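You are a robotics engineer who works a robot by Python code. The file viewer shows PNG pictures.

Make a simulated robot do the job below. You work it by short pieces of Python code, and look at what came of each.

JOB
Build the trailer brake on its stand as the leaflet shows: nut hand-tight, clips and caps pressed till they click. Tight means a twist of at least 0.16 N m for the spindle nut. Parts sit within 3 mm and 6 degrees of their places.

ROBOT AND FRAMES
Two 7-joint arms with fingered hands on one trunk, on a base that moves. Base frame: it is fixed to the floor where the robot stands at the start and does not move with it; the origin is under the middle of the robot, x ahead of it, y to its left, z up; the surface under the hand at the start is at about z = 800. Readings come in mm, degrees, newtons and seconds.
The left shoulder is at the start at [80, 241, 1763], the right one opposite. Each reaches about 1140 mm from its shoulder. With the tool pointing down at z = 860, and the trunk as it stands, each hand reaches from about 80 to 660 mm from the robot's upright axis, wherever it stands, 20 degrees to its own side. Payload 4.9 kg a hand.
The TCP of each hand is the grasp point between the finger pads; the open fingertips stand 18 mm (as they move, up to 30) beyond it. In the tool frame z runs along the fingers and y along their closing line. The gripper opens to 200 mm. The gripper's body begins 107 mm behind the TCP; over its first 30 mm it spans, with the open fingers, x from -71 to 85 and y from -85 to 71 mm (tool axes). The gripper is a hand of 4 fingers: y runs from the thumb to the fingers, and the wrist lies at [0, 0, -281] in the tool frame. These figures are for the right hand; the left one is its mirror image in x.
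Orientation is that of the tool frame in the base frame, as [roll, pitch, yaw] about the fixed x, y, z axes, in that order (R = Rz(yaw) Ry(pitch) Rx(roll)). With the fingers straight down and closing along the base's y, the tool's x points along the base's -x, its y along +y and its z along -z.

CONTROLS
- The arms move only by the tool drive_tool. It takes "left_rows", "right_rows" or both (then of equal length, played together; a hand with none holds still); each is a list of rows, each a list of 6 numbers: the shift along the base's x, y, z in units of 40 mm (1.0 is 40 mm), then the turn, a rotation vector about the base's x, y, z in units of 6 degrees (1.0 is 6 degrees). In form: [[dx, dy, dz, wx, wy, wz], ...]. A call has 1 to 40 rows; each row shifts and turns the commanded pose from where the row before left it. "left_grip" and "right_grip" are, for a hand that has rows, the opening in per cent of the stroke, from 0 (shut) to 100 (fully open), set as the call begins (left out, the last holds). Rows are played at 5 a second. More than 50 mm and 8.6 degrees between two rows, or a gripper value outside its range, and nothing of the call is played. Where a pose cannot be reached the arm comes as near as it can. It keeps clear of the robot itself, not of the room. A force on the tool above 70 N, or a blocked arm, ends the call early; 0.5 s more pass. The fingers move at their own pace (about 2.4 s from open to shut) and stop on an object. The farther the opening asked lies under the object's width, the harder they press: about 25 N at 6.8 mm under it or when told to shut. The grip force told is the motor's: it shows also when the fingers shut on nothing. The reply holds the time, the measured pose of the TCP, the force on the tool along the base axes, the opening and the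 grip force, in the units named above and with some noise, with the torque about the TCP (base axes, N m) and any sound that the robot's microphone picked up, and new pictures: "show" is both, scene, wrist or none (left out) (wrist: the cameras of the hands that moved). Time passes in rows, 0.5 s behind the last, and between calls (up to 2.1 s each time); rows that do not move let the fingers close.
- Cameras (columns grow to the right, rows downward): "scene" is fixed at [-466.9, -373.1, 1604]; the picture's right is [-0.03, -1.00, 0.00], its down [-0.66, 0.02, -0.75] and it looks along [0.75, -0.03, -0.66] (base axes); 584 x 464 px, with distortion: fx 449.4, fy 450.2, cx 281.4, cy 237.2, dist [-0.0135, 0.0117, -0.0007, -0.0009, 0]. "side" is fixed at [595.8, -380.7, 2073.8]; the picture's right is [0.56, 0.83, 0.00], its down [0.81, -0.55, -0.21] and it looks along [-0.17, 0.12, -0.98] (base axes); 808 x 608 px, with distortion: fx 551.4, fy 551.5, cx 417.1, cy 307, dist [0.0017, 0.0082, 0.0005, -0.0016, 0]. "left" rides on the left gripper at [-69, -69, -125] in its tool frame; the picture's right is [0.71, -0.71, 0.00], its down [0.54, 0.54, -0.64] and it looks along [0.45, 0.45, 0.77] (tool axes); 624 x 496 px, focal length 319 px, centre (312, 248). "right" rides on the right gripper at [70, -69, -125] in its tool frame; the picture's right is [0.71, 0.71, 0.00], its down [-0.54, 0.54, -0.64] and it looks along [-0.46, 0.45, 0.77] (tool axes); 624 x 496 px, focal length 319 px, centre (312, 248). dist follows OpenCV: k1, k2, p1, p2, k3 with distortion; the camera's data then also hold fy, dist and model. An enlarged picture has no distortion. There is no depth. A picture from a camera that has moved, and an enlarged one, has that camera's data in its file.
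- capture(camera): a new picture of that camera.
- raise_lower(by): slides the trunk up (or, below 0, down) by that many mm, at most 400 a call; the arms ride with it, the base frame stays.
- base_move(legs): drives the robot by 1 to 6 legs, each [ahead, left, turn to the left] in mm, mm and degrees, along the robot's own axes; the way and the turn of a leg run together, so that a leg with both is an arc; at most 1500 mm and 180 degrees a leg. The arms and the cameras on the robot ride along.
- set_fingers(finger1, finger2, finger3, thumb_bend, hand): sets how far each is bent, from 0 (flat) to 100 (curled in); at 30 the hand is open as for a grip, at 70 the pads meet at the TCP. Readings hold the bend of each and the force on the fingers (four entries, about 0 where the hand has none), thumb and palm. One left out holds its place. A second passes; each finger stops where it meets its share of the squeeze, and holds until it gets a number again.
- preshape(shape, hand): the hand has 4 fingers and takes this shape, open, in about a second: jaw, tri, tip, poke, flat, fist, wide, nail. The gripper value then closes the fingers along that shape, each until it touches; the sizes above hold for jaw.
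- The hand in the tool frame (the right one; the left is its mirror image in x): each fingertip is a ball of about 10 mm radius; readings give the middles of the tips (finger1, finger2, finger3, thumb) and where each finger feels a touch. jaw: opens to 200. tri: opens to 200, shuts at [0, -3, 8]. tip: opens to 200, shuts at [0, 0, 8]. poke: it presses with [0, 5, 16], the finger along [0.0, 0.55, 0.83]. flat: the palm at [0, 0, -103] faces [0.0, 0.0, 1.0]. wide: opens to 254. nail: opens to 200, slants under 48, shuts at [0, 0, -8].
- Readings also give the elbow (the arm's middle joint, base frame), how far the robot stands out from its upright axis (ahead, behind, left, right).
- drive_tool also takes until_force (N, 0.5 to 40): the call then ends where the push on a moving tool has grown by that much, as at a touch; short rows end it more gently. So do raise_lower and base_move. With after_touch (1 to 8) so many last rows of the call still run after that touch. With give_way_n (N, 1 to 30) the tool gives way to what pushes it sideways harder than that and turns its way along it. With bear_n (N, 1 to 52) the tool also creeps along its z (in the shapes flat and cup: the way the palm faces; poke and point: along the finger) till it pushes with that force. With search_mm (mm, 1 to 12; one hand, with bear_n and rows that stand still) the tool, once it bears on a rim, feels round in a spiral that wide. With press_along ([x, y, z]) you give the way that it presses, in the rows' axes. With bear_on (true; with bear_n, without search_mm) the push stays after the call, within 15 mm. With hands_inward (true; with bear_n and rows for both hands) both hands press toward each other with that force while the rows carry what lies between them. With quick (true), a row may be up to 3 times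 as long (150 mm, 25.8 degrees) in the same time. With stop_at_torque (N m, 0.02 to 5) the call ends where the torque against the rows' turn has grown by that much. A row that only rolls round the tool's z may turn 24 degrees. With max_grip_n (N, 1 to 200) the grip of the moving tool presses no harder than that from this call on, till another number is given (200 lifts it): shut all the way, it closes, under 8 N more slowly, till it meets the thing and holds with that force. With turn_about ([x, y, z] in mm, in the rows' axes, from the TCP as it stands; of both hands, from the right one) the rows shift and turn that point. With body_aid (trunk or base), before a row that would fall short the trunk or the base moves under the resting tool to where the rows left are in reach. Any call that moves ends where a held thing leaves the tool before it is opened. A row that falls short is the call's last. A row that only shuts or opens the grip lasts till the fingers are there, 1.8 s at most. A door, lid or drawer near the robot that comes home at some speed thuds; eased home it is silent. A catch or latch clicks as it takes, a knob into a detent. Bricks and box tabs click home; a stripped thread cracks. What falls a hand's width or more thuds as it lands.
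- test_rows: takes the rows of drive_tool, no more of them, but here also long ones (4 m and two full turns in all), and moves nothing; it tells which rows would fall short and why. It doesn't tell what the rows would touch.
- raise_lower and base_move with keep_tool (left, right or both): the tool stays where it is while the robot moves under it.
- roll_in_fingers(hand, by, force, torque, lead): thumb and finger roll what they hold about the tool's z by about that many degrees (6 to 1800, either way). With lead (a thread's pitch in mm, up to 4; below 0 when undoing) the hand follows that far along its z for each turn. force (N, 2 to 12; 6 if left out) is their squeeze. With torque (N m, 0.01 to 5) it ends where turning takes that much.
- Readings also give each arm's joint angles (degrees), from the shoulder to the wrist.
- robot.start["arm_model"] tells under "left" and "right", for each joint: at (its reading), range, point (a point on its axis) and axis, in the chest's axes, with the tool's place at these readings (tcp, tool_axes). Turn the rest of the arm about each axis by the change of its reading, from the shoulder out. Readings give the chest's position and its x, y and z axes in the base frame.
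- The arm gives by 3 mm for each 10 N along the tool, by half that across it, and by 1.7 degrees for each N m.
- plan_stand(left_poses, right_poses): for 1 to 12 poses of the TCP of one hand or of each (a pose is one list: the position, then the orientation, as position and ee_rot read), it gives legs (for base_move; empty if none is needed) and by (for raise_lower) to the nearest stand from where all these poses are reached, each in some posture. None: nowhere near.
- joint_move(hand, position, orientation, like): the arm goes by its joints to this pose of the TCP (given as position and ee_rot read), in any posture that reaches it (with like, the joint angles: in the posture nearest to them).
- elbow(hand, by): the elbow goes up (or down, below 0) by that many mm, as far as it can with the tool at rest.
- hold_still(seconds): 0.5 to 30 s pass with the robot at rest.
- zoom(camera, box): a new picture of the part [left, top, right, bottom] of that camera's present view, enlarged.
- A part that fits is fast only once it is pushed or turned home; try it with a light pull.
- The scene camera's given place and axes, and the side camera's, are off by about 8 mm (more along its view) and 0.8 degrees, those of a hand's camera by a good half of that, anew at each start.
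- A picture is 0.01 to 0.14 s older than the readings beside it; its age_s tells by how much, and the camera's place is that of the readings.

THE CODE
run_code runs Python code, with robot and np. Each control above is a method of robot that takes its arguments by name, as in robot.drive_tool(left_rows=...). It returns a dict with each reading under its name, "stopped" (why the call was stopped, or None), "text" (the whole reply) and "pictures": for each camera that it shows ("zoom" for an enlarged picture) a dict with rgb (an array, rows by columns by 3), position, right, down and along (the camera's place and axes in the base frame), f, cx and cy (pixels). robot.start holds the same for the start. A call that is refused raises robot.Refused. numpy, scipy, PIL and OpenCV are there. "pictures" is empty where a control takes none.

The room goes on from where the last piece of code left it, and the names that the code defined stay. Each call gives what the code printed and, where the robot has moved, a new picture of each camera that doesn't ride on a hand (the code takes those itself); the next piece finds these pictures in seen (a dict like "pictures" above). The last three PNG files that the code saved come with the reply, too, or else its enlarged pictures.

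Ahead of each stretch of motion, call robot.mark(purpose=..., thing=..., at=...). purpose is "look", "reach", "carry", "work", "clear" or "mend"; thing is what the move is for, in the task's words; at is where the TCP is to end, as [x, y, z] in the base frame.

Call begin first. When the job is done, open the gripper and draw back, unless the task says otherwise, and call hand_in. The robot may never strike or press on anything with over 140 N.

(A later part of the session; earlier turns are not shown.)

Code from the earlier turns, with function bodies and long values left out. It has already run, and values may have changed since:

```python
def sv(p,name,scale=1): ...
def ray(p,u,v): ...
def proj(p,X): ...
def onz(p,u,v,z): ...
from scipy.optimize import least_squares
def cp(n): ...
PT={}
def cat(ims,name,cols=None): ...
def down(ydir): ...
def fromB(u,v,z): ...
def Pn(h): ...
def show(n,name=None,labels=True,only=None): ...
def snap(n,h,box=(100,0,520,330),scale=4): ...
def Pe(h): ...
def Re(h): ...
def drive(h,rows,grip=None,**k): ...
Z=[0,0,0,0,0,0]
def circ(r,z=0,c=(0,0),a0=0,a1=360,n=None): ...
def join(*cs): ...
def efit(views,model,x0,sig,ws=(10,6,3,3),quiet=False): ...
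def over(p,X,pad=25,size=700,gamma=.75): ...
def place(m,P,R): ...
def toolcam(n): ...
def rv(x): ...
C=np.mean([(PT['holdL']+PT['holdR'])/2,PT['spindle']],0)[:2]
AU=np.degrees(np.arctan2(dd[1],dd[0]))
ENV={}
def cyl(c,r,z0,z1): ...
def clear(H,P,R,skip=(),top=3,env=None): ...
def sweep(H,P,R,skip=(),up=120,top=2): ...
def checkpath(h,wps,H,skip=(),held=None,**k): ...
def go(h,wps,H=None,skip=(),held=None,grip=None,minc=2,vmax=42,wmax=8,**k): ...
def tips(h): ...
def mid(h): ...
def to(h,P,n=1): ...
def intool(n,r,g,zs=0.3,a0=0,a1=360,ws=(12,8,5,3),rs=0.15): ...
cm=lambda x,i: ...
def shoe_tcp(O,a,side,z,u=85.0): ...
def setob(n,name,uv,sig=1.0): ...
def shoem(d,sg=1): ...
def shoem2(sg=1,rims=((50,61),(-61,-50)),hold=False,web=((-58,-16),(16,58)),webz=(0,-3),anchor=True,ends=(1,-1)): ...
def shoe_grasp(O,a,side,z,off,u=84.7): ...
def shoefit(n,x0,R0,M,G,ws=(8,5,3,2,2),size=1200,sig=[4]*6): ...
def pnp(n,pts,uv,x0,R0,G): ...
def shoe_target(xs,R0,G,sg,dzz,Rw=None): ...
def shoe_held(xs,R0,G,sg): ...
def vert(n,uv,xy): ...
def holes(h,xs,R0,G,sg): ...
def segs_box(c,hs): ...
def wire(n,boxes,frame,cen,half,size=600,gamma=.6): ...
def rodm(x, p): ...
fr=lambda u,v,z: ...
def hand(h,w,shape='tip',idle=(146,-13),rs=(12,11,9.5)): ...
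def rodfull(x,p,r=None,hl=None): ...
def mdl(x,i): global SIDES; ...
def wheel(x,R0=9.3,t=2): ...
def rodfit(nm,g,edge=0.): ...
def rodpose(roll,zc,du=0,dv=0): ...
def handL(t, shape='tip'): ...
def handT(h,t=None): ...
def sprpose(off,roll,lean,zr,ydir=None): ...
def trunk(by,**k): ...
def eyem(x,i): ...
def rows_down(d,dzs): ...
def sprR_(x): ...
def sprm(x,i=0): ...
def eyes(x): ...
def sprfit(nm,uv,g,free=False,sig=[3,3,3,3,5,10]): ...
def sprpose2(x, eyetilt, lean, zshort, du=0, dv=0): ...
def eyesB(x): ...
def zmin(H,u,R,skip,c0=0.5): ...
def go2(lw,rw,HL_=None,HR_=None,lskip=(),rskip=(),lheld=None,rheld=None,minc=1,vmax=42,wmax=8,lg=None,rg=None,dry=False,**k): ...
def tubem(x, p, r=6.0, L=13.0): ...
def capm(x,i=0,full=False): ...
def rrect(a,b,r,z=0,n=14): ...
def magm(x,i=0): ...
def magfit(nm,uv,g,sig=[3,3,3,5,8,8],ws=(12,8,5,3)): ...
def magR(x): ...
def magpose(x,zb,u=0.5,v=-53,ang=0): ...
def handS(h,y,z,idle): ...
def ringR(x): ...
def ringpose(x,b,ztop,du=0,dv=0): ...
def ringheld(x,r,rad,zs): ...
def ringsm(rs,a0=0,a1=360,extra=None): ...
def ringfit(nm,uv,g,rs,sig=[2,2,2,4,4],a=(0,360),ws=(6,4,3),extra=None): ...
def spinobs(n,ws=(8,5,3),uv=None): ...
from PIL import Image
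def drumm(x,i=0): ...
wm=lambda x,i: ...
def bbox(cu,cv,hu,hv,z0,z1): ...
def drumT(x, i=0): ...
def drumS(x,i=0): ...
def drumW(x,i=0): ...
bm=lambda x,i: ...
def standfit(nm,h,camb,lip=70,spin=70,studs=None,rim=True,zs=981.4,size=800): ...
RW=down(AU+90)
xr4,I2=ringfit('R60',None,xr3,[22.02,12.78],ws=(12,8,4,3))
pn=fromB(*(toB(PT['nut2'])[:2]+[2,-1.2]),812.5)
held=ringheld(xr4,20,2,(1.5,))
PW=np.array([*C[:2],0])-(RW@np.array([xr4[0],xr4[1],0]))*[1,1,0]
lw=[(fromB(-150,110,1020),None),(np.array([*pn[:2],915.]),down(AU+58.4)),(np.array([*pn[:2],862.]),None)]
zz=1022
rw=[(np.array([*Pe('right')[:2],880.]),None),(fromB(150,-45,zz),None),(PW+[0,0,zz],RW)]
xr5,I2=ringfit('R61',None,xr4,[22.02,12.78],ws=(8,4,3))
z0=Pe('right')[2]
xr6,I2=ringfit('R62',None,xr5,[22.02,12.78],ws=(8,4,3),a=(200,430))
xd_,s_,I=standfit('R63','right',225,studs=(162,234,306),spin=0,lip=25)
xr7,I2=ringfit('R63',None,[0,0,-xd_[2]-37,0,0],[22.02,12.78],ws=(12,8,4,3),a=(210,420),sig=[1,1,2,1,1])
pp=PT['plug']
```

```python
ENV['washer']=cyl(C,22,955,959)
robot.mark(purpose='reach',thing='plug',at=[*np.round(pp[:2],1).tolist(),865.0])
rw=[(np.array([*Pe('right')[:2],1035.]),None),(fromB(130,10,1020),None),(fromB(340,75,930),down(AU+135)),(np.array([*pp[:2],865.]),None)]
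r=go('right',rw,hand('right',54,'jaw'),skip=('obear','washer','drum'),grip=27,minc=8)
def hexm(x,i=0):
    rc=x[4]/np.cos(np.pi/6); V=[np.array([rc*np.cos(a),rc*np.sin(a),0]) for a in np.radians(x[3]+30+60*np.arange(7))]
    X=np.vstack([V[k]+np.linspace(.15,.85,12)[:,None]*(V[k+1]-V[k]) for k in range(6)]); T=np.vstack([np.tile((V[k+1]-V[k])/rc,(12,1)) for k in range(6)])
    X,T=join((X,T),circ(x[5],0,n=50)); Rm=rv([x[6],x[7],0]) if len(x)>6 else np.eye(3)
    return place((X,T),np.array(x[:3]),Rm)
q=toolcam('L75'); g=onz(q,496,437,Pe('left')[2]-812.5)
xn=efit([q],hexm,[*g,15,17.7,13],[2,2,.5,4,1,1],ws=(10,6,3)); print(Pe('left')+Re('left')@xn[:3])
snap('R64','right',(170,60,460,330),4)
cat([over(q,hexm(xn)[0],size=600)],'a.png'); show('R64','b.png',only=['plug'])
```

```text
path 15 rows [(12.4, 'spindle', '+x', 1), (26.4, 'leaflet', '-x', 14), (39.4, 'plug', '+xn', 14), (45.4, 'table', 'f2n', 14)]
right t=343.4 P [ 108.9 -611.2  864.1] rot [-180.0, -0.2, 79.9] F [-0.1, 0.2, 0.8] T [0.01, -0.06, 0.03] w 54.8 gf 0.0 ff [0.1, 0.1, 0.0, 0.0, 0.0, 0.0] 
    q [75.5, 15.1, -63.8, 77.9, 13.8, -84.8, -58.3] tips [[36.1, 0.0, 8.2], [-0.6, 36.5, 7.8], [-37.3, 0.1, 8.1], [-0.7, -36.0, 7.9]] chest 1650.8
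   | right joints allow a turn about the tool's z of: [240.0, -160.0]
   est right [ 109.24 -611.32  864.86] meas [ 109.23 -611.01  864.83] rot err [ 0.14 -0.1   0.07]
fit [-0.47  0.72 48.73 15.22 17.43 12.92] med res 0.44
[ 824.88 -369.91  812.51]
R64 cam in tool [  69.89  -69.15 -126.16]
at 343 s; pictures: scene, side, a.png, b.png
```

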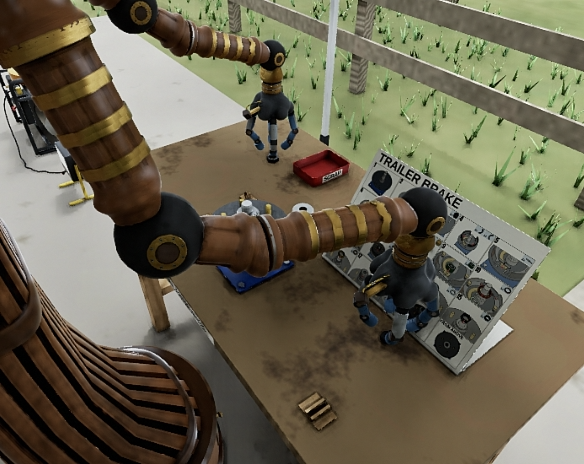

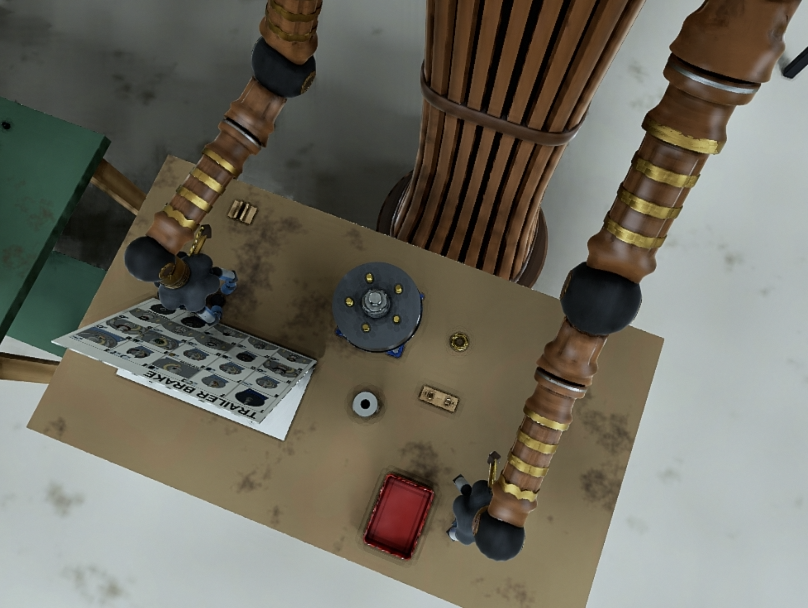

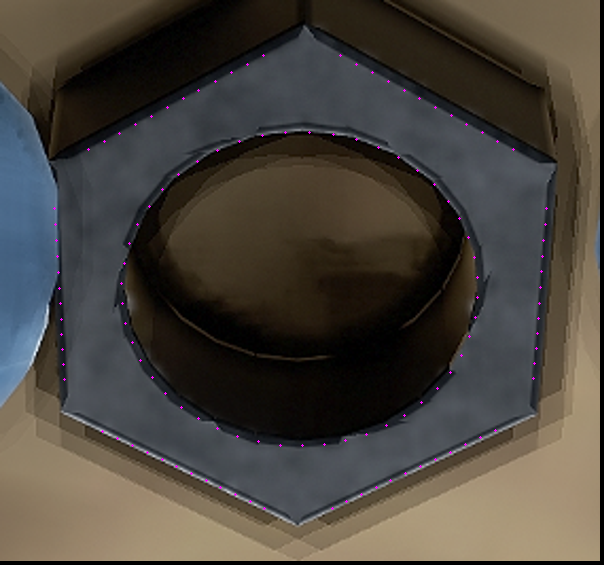

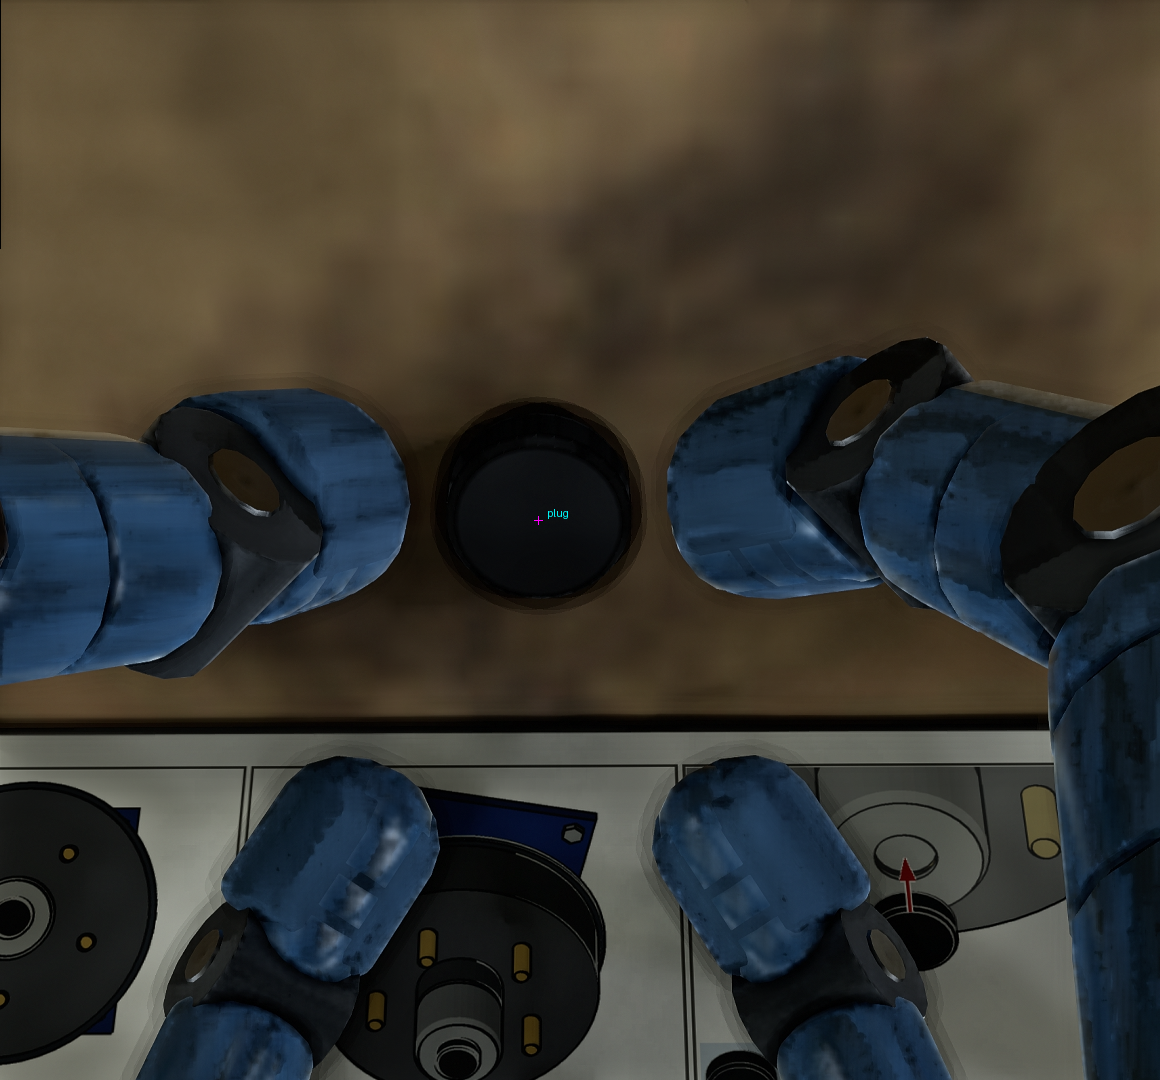

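```python
robot.mark(purpose='reach',thing='spindle nut',at=[*np.round(pn[:2],1).tolist(),819.5])
r=trunk(-34,keep_tool='right')
snap('L76','left',(190,110,440,360),4); q=toolcam('L76')
xn2=efit([q],lambda x,i:hexm([*x,*xn[4:]]),[xn[0],xn[1],xn[2]-34,15],[2,2,2,2],ws=(12,8,4,3))
off=Re('left')@np.array([xn2[0],xn2[1],0]); print(off)
r=drive('left',rows_down(off,[3,2.5,2,1.5,1.5]),until_force=3)
snap('L77','left',(190,110,440,360),4); q=toolcam('L77')
xn3=efit([q],lambda x,i:hexm([*x,*xn[4:]]),[0,0,7,15],[2,2,2,2],ws=(12,8,4,3))
sv(cp('L77'),'a.png')
```

```text
left t=344.6 P [ 825.3 -371.   826.2] rot [179.8, 0.1, 3.0] F [-0.2, 0.5, 0.3] T [-0.04, -0.02, 0.01] w 51.1 gf 0.1 ff [0.0, 0.0, 0.0, 0.1, 0.1, 0.1] 
    q [2.8, 38.3, -4.6, 31.1, 3.2, -69.2, -32.8] tips [[-34.8, 0.1, 7.9], [0.6, 36.6, 7.5], [35.1, 0.0, 8.2], [-0.6, -36.5, 8.0]] chest 1618.1
right t=344.6 P [ 108.8 -611.3  864.3] rot [-180.0, -0.2, 79.9] F [0.6, 0.4, 0.3] T [0.03, 0.04, -0.03] w 54.8 gf 0.0 ff [0.1, 0.0, 0.0, 0.1, 0.1, 0.0] 
    q [77.6, 14.7, -64.6, 83.2, 13.4, -89.5, -58.3] tips [[36.1, 0.0, 8.2], [-0.6, 36.5, 7.8], [-37.3, 0.1, 8.1], [-0.7, -36.0, 7.9]] chest 1618.1
  est left [ 825.2  -369.61  826.8 ] meas [ 825.08 -370.06  826.36]
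  est right [ 109.17 -611.21  864.95] meas [ 109.1  -611.1   865.04]
L76 cam in tool [ -69.57  -71.09 -125.43]
fit [ 0.02  0.51 14.83 15.6 ] med res 0.43
[ 0.04 -0.5   0.  ]
left t=346.2 P [ 825.3 -371.5  819.8] rot [179.8, 0.0, 3.0] F [-0.2, 0.0, -0.1] T [-0.01, 0.01, 0.02] w 51.1 gf 0.1 ff [0.0, 0.0, 0.0, 0.0, 0.1, 0.0] 
    q [2.5, 39.9, -4.5, 27.1, 3.3, -66.7, -32.8] tips [[-34.8, 0.1, 7.9], [0.6, 36.6, 7.5], [35.1, 0.0, 8.2], [-0.6, -36.5, 8.0]] chest 1618.0
STOPPED stopped in row 5 (left hand): the force on the tool changed by as much as was asked; the commanded pose now lies on the row's line, as far along as the tool got
   | left joints allow a turn about the tool's z of: [140.0, -210.0] | stopped in row 5 (left hand): the force on the tool changed by as much as was asked; the commanded pose now lies on the row's line, as far along as the tool got
   est left [ 825.17 -371.01  819.04] meas [ 825.17 -371.01  819.04] rot err [-0.21  0.02 -0.22]
L77 cam in tool [ -69.5   -70.2  -123.55]
fit [-0.3  -0.88  6.15 15.6 ] med res 0.33
at 346 s; pictures: scene, side, a.png
```

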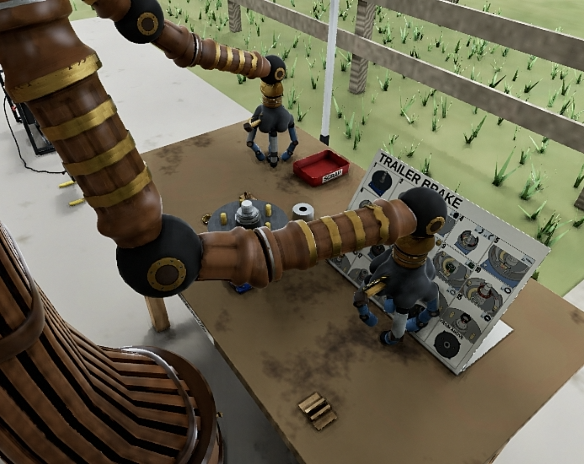

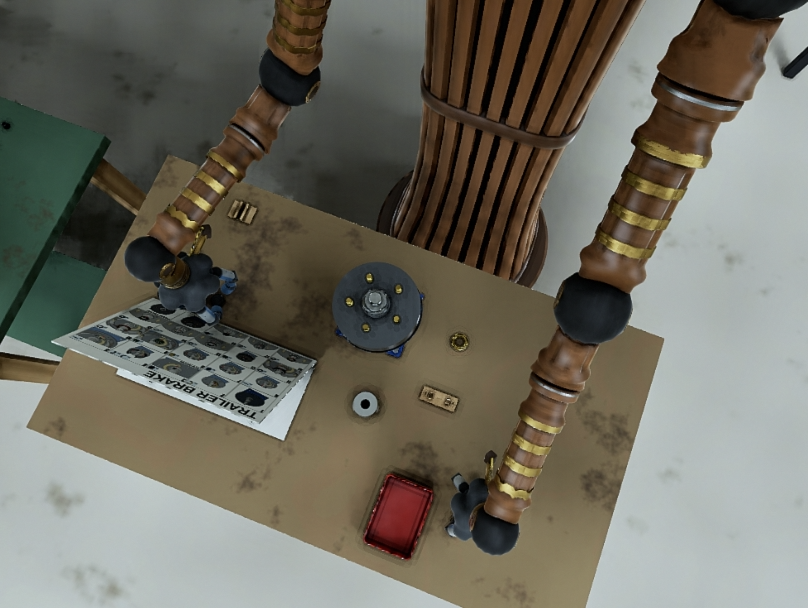

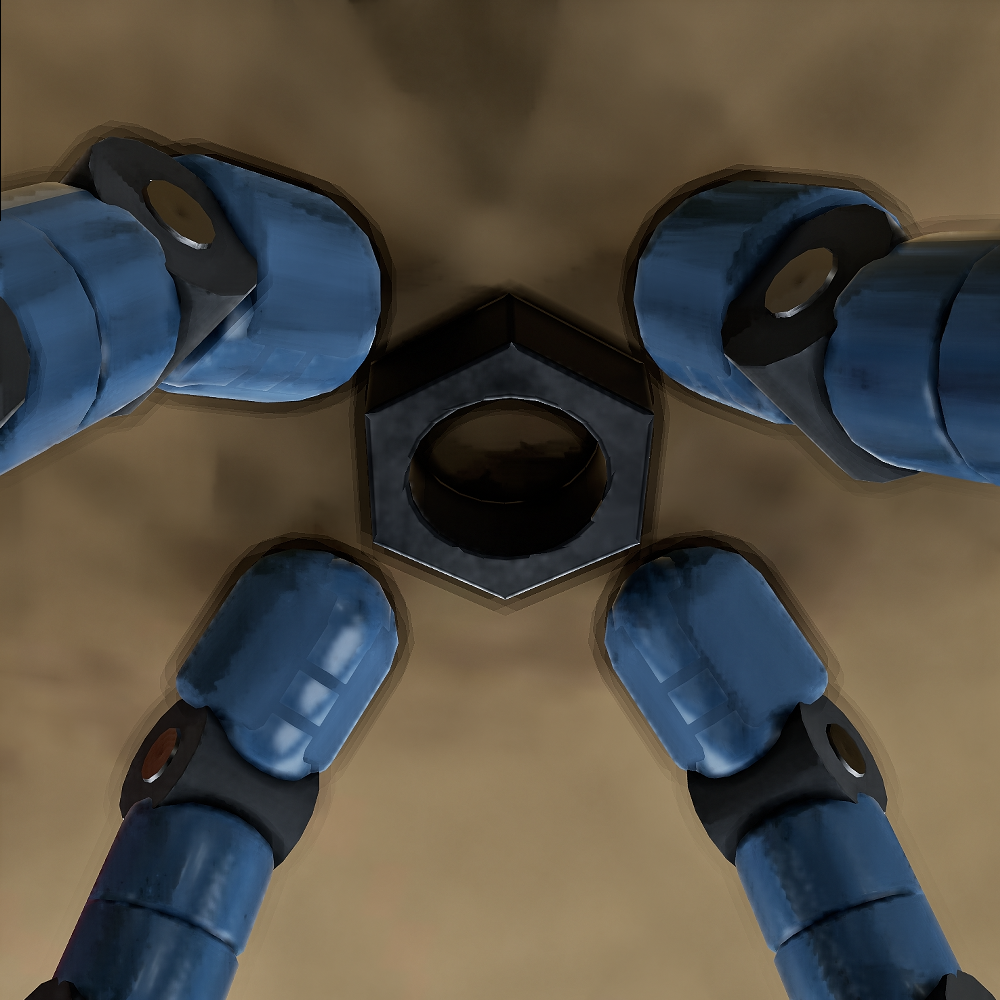

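```python
r=drive('left',[Z]*3,grip=0,max_grip_n=12)
robot.mark(purpose='carry',thing='spindle nut',at=[*np.round(C[:2],1).tolist(),1015.0])
r=drive('left',rows_down(np.zeros(3),[-3,-5,-8]))
snap('L78','left',(190,110,440,360),4); q=toolcam('L78')
hexP=lambda x,i=0:hexm([*x[:4],*xn[4:6],x[4],x[5]])
xn4=efit([q],hexP,[0,0,6.2,15,0,0],[2,2,2,3,3,3],ws=(12,8,4,3))
over(q,hexP(xn4)[0],pad=120).save('a.png')
```

```text
left t=348.1 P [ 824.8 -371.6  820.3] rot [179.8, 0.0, 3.0] F [0.0, 0.1, 0.4] T [0.01, -0.02, 0.01] w 33.7 gf 11.6 ff [10.3, 11.3, 10.3, 0.0, 11.3, 0.0] 
    q [2.5, 39.6, -4.5, 27.7, 3.3, -67.0, -32.8] tips [[-25.5, -0.8, 9.1], [0.3, 24.8, 8.4], [25.0, 0.2, 8.4], [-0.4, -26.4, 7.7]] chest 1618.0
   | left_mean force: [0.05, 0.04, 0.46] | left_touch: [[-18.7, 0.7, 8.0], [-2.3, 18.9, 8.2], [18.3, -2.2, 7.9], [2.1, -18.8, 8.2]] | right_mean force: [-0.06, -0.18, 0.17] | left joints allow a turn about the tool's z of: [140.0, -210.0]
   est left [ 824.96 -371.04  819.26] meas [ 824.68 -371.09  819.56] rot err [-0.22  0.02 -0.21]
left t=349.1 P [ 824.3 -372.   837.8] rot [179.8, 0.0, 3.0] F [-0.2, 0.2, -1.0] T [0.02, 0.01, 0.04] w 33.6 gf 12.0 ff [10.0, 11.0, 10.2, 0.0, 11.5, 0.0] 
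    q [2.9, 36.8, -4.6, 35.5, 3.0, -71.9, -32.6] tips [[-25.5, -0.8, 9.1], [0.3, 24.8, 8.4], [25.0, 0.2, 8.4], [-0.4, -26.4, 7.7]] chest 1618.1
   | left_touch: [[-19.2, 1.4, 8.1], [-2.0, 19.1, 8.5], [19.0, -2.0, 7.4], [2.3, -19.0, 7.2]] | left joints allow a turn about the tool's z of: [150.0, -210.0]
   est left [ 824.69 -371.07  835.86] meas [ 824.1  -371.14  837.18] rot err [-0.24 -0.02 -0.26]
L78 cam in tool [ -69.65  -71.21 -123.65]
fit [-1.41 -1.68  3.47 15.94  0.93 -1.37] med res 0.28
at 349 s; pictures: scene, side, a.png
```

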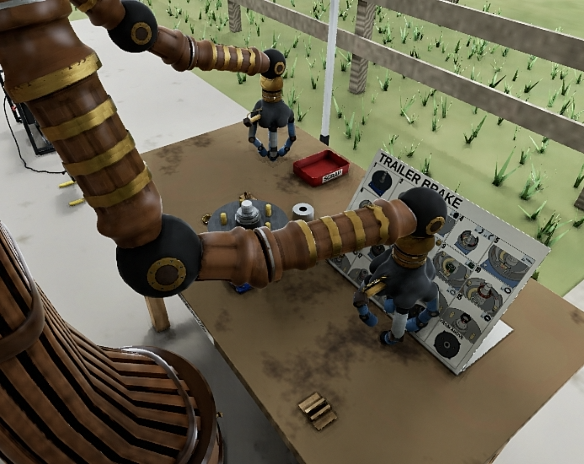

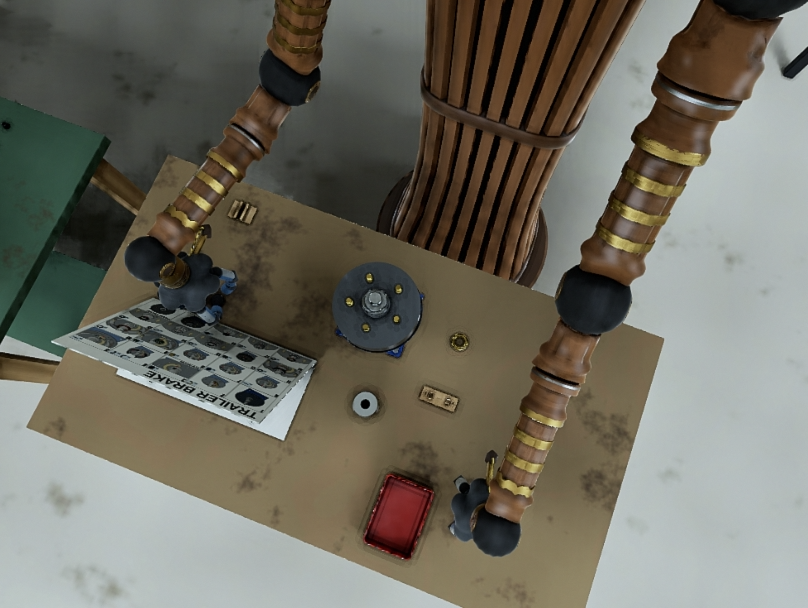

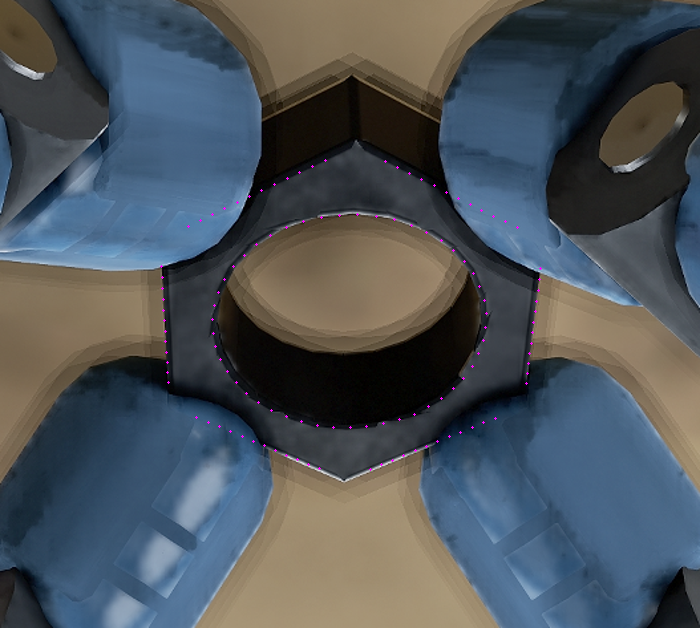

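```python
ENV.pop('nut'); nutT=np.array([-0.2,-0.5,5.7]); RN=down(AU+205)
held=ringheld([*nutT,0,0],18,3,(3,10))
PN=np.array([*C[:2],0])-(RN@nutT)*[1,1,0]
lw=[(np.array([*(Pe('left')[:2]+[-10,8]),890.]),down(AU+70)),(fromB(-120,108,1020),down(AU+160),90),(PN+[0,0,1020],RN,45)]
r=go('left',lw,handT('left'),held=held,minc=8,skip=('table',))
snap('L79','left',(160,60,470,360),4)
xd_,s_,I=standfit('L79','left',70,studs=(18,90),spin=50,lip=40); I.save('b.png')
q=toolcam('L79'); xn5=efit([q],lambda x,i:hexP([x[0],x[1],5.7,x[2],0,0]),[-.2,-.5,16],[2,2,3],ws=(8,4,3))
print('nut rel TCP',Re('left')@[xn5[0],xn5[1],5.7]); show('L79','a.png',only=['spindle'])
```

```text
path 21 rows [(17.9, 'spindle', 'bn', 18), (39.6, 'washer', 'an', 20), (42.5, 'obear', 'an', 20), (43.9, 'drum', 'an', 20)]
left t=354.1 P [ 350.7 -311.2 1021. ] rot [179.4, -0.1, 149.5] F [-0.7, -0.1, -1.6] T [0.01, 0.02, -0.02] w 33.2 gf 11.9 ff [10.6, 10.9, 11.0, 0.0, 11.4, 0.0] 
    q [-41.2, 7.3, -2.2, 105.6, 0.2, -113.4, 157.4] tips [[-26.4, 1.1, 7.7], [0.3, 26.7, 7.3], [25.0, 0.2, 8.4], [-0.4, -26.4, 7.7]] chest 1618.9
   | left_touch: [[-19.9, 1.8, 8.5], [-1.8, 18.1, 7.6], [19.4, -2.1, 8.0], [2.0, -18.5, 7.8]] | left joints allow a turn about the tool's z of: [330.0, -10.0]
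   est left [ 350.61 -311.1  1020.9 ] meas [ 350.5  -311.06 1021.01] rot err [ 0.64 -0.21 -0.4 ]
L79 cam in tool [ -68.94  -69.61 -124.76]
fit [ -0.02  -1.76 -95.71   1.87] med res 0.43
fit [-0.03 -2.48] med res 0.19
fit [-0.45 -0.17 15.41] med res 0.42
nut rel TCP [ 0.32 -0.31 -5.7 ]
at 354 s; pictures: scene, side, b.png, a.png
```

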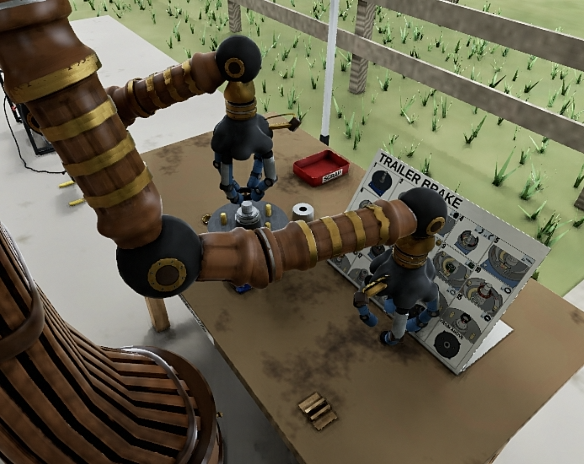

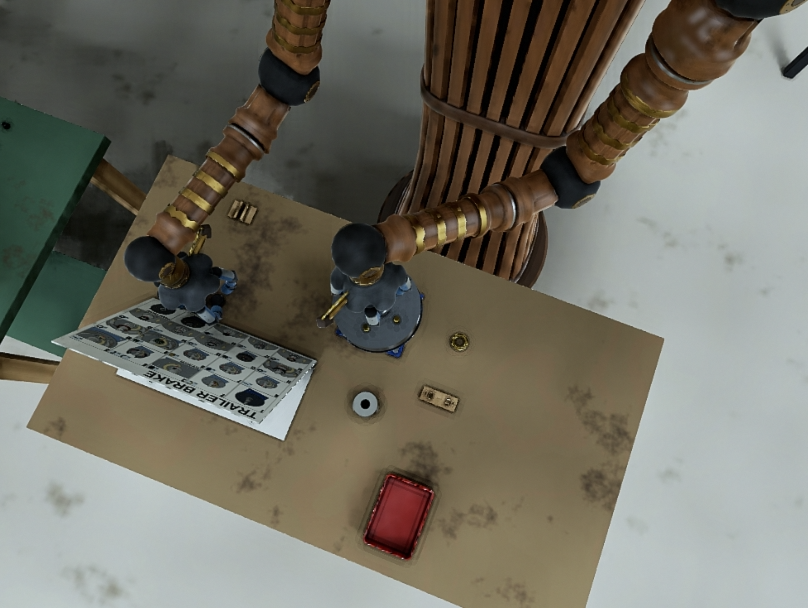

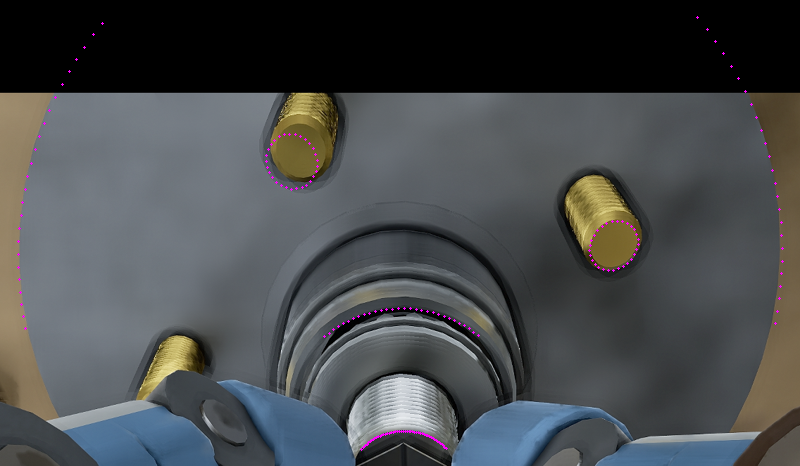

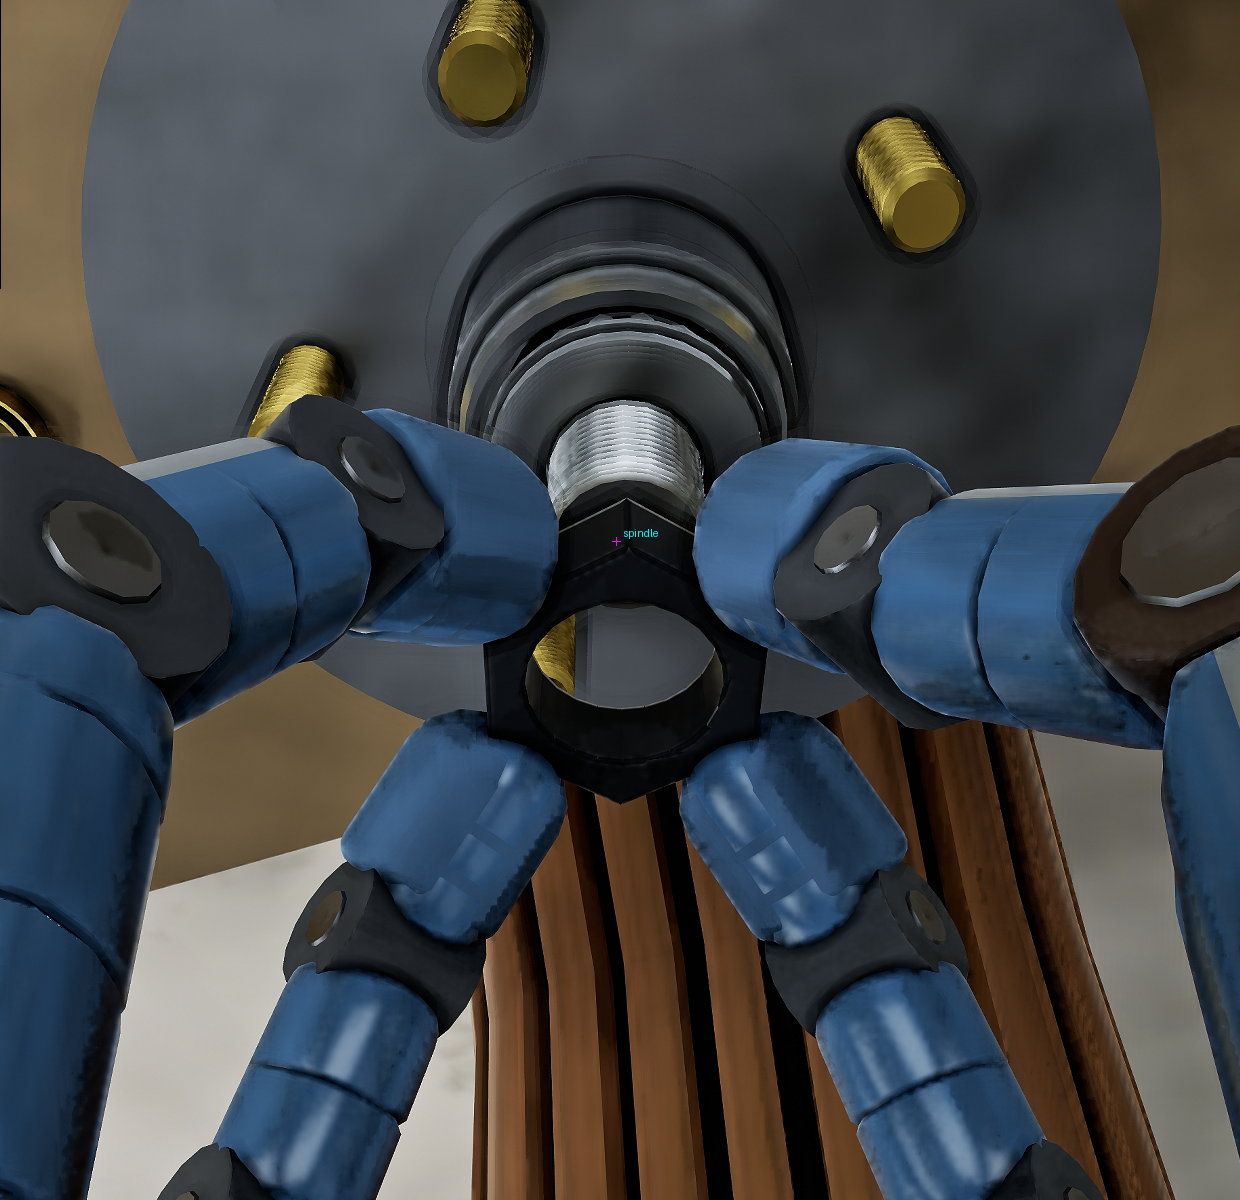

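```python
def standfit2(nm,h,camb,pts,lip=0,size=900,ws=(5,3,3),extra=()):
    q=toolcam(nm); R=Re(h); P=Pe(h); ca=AU+camb
    sp=lambda x,a:(np.array([57*np.cos(np.radians(AU+x[3]+a)),57*np.sin(np.radians(AU+x[3]+a)),28.0])+x[:3])@R
    x0=np.array([*(np.array([*C[:2],921.7])-P),0])
    s=least_squares(lambda x:np.concatenate([proj(q,sp(x,a))-uv for a,uv in pts.items()]+[(x-x0)/[2,2,1.2,1.5]]),x0); print('pts',s.x,np.round(s.fun,1))
    def m(x,i=0):
        L=[circ(4.9,28.0,(57*np.cos(np.radians(AU+x[3]+a)),57*np.sin(np.radians(AU+x[3]+a))),n=30) for a in pts]
        L+=[circ(94.3,0,a0=ca+k*40,a1=ca+k*85,n=25) for k in (-1,1)]
        if lip: L+=[circ(25.58,32.7,a0=ca-lip,a1=ca+lip,n=30)]
        X,T=join(*L); return (X+x[:3])@R,T@R
    x=efit([q],m,s.x,[1,1,1,1],ws=ws); XX=[m(x)[0]]
    for r_,z_ in extra: XX.append((circ(r_,z_-921.7,a0=ca-80,a1=ca+80)[0]+x[:3])@R)
    return x,over(q,np.vstack(XX),size=size)
xd_,I=standfit2('L79','left',70,{90:(479,82),18:(924,215)},lip=40,extra=[(11.02,981.4)],size=1200); I.save('a.png')
R=Re('left')
s_=efit([q],lambda y,i:tuple(a@R for a in circ(11.02,xd_[2]+59.7,y,a0=AU+70-50,a1=AU+70+50,n=40)),xd_[:2],[2,2],ws=(8,5,3))
```

```text
pts [  0.46  -2.01 -99.39   0.09] [-0.  -0.   0.   0.  -0.2 -0.6 -0.2  0.1]
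fit [  0.78  -2.58 -99.13  -0.45] med res 0.15
fit [ 1.17 -2.8 ] med res 0.65
at 354 s; pictures: a.png
```

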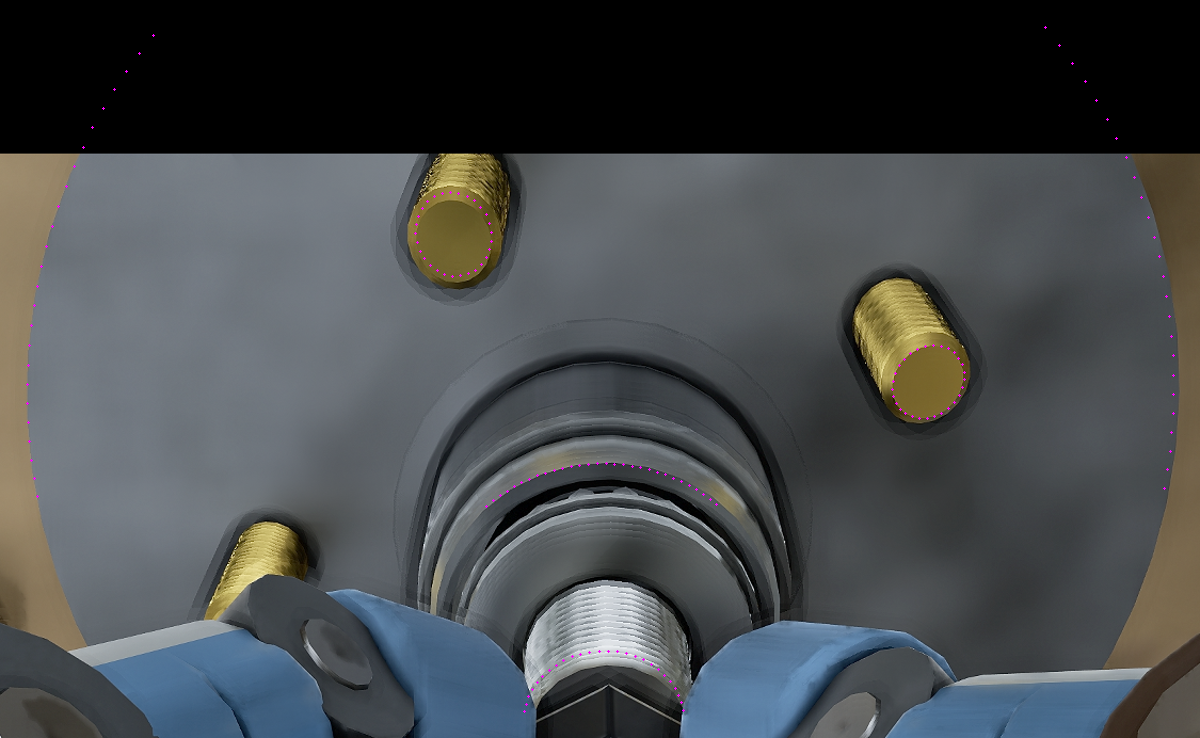

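```python
xd_,I=standfit2('L79','left',70,{90:(479,82),18:(924,215)},lip=0,extra=[(11.02,981.4)],size=1200,ws=(10,7,5,3))
snap('L79b','left',(270,140,365,235),6); qb=toolcam('L79b')
for zz in (-1,0,1):
    z_=xd_[2]+59.7+zz
    def onzb(qq,u_,v_,z_):
        d=R@ray(qq,u_,v_); o=R@qq['position']; return o+d*(z_-o[2])/d[2]
    a=onzb(q,625,481,z_); b=onzb(q,625,608,z_); print(z_,(a+b)/2,np.linalg.norm(a-b))
    l=onzb(q,549,470,z_-12); r_=onzb(q,704,480,z_-12); print('   sides',(l+r_)/2,np.linalg.norm(l-r_))
Image.fromarray((255*(qb['rgb']/255)**.5).astype(np.uint8)).resize((1140,1140),Image.BICUBIC).save('a.png'); I.save('b.png')
print(np.array([*C[:2],981.4])-Pe('left'))
```

```text
pts [  0.46  -2.01 -99.39   0.09] [-0.  -0.   0.   0.  -0.2 -0.6 -0.2  0.1]
fit [  0.43  -2.4  -97.34   0.6 ] med res 0.39
L79b cam in tool [ -68.94  -69.61 -124.76]
-38.642154255496834 [ -0.15  -1.   -38.64] 21.65344496277993
   sides [  0.8   -6.15 -50.64] 23.56230918237899
-37.642154255496834 [  0.02  -1.6  -37.64] 21.519570915967115
   sides [  0.95  -6.67 -49.64] 23.426694792975297
-36.642154255496834 [  0.19  -2.19 -36.64] 21.385696869154255
   sides [  1.11  -7.2  -48.64] 23.29108040357159
[  0.87  -0.82 -39.5 ]
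at 354 s; pictures: a.png, b.png
```

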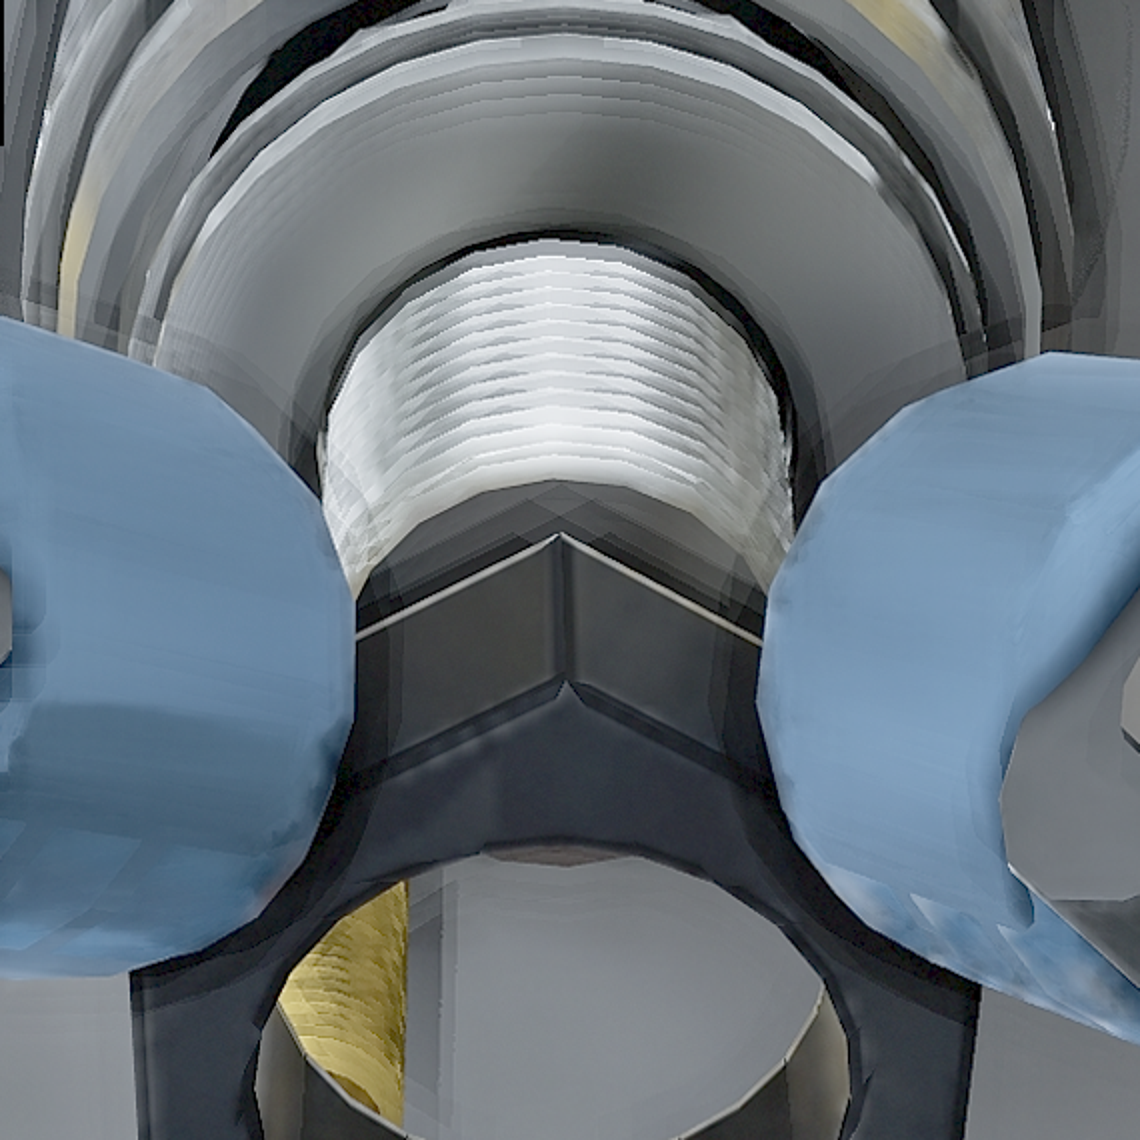

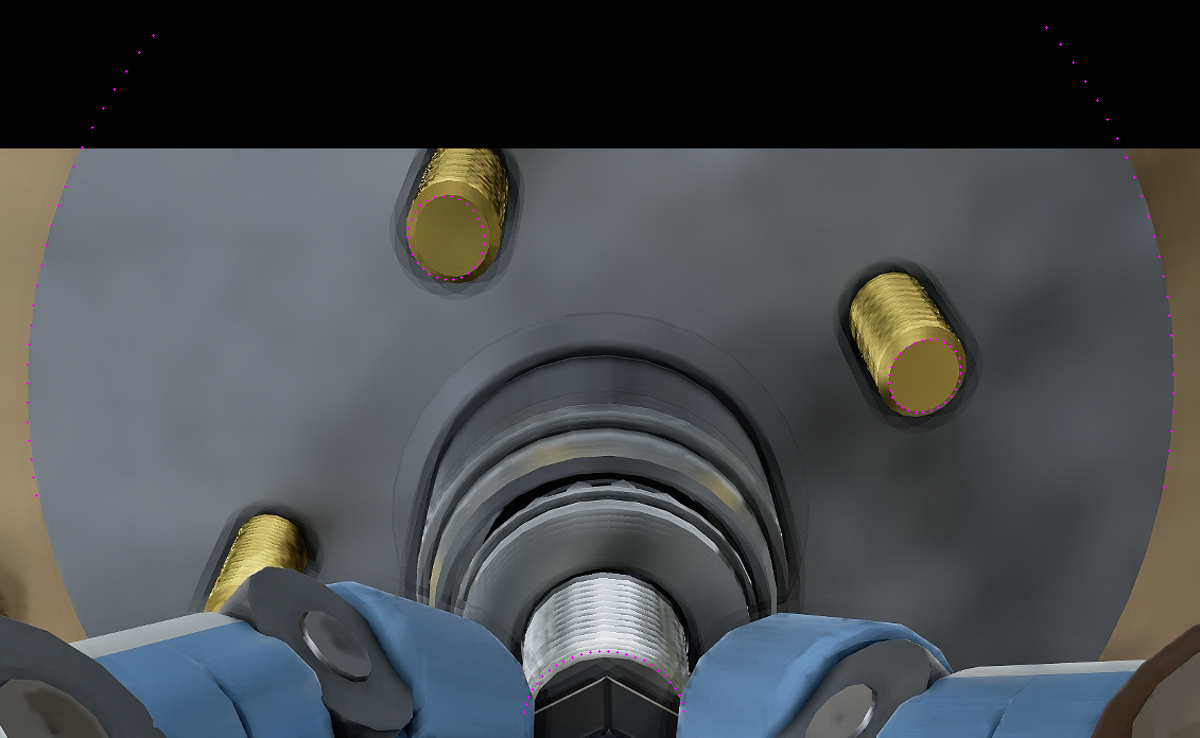

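```python
z0=Pe('left')[2]
robot.mark(purpose='carry',thing='spindle nut',at=[*np.round(C[:2],1).tolist(),985.0])
rows=rows_down(np.array([-0.35,-1.0,0]),[6,6,5,3,3,3,3,3,3,3,3,3]); rows[0][3]=-0.55/6; rows[0][4]=0.2/6
r=drive('left',rows,until_force=3)
print('went',z0-Pn('left')[2])
snap('L80','left',(160,60,470,360),4); show('L80','a.png',only=['spindle'])
```

```text
left t=356.8 P [ 350.3 -313.1  987.6] rot [-180.0, 0.1, 149.4] F [-0.4, 1.0, -0.3] T [0.01, 0.02, 0.01] w 33.4 gf 11.9 ff [11.3, 11.9, 10.9, 0.0, 11.5, 0.0] 
    q [-41.1, 6.0, -2.3, 102.4, 0.1, -108.1, 157.4] tips [[-26.4, 1.1, 7.7], [0.3, 26.7, 7.3], [25.0, 0.2, 8.4], [-0.4, -26.4, 7.7]] chest 1618.8
STOPPED stopped in row 10 (left hand): the force on the tool changed by as much as was asked; the commanded pose now lies on the row's line, as far along as the tool got
   | left_touch: [[-19.0, 2.0, 8.2], [-2.0, 19.3, 8.8], [18.6, -1.3, 8.1], [1.9, -19.3, 7.8]] | left joints allow a turn about the tool's z of: [330.0, -10.0] | stopped in row 10 (left hand): the force on the tool changed by as much as was asked; the commanded pose now lies on the row's line, as far along as the tool got
   est left [ 349.88 -312.84  987.63] meas [ 349.88 -312.84  987.63] rot err [-0.14 -0.11 -0.06]
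went 33.29967708176616
L80 cam in tool [ -68.19  -69.36 -125.08]
at 357 s; pictures: scene, side, a.png
```

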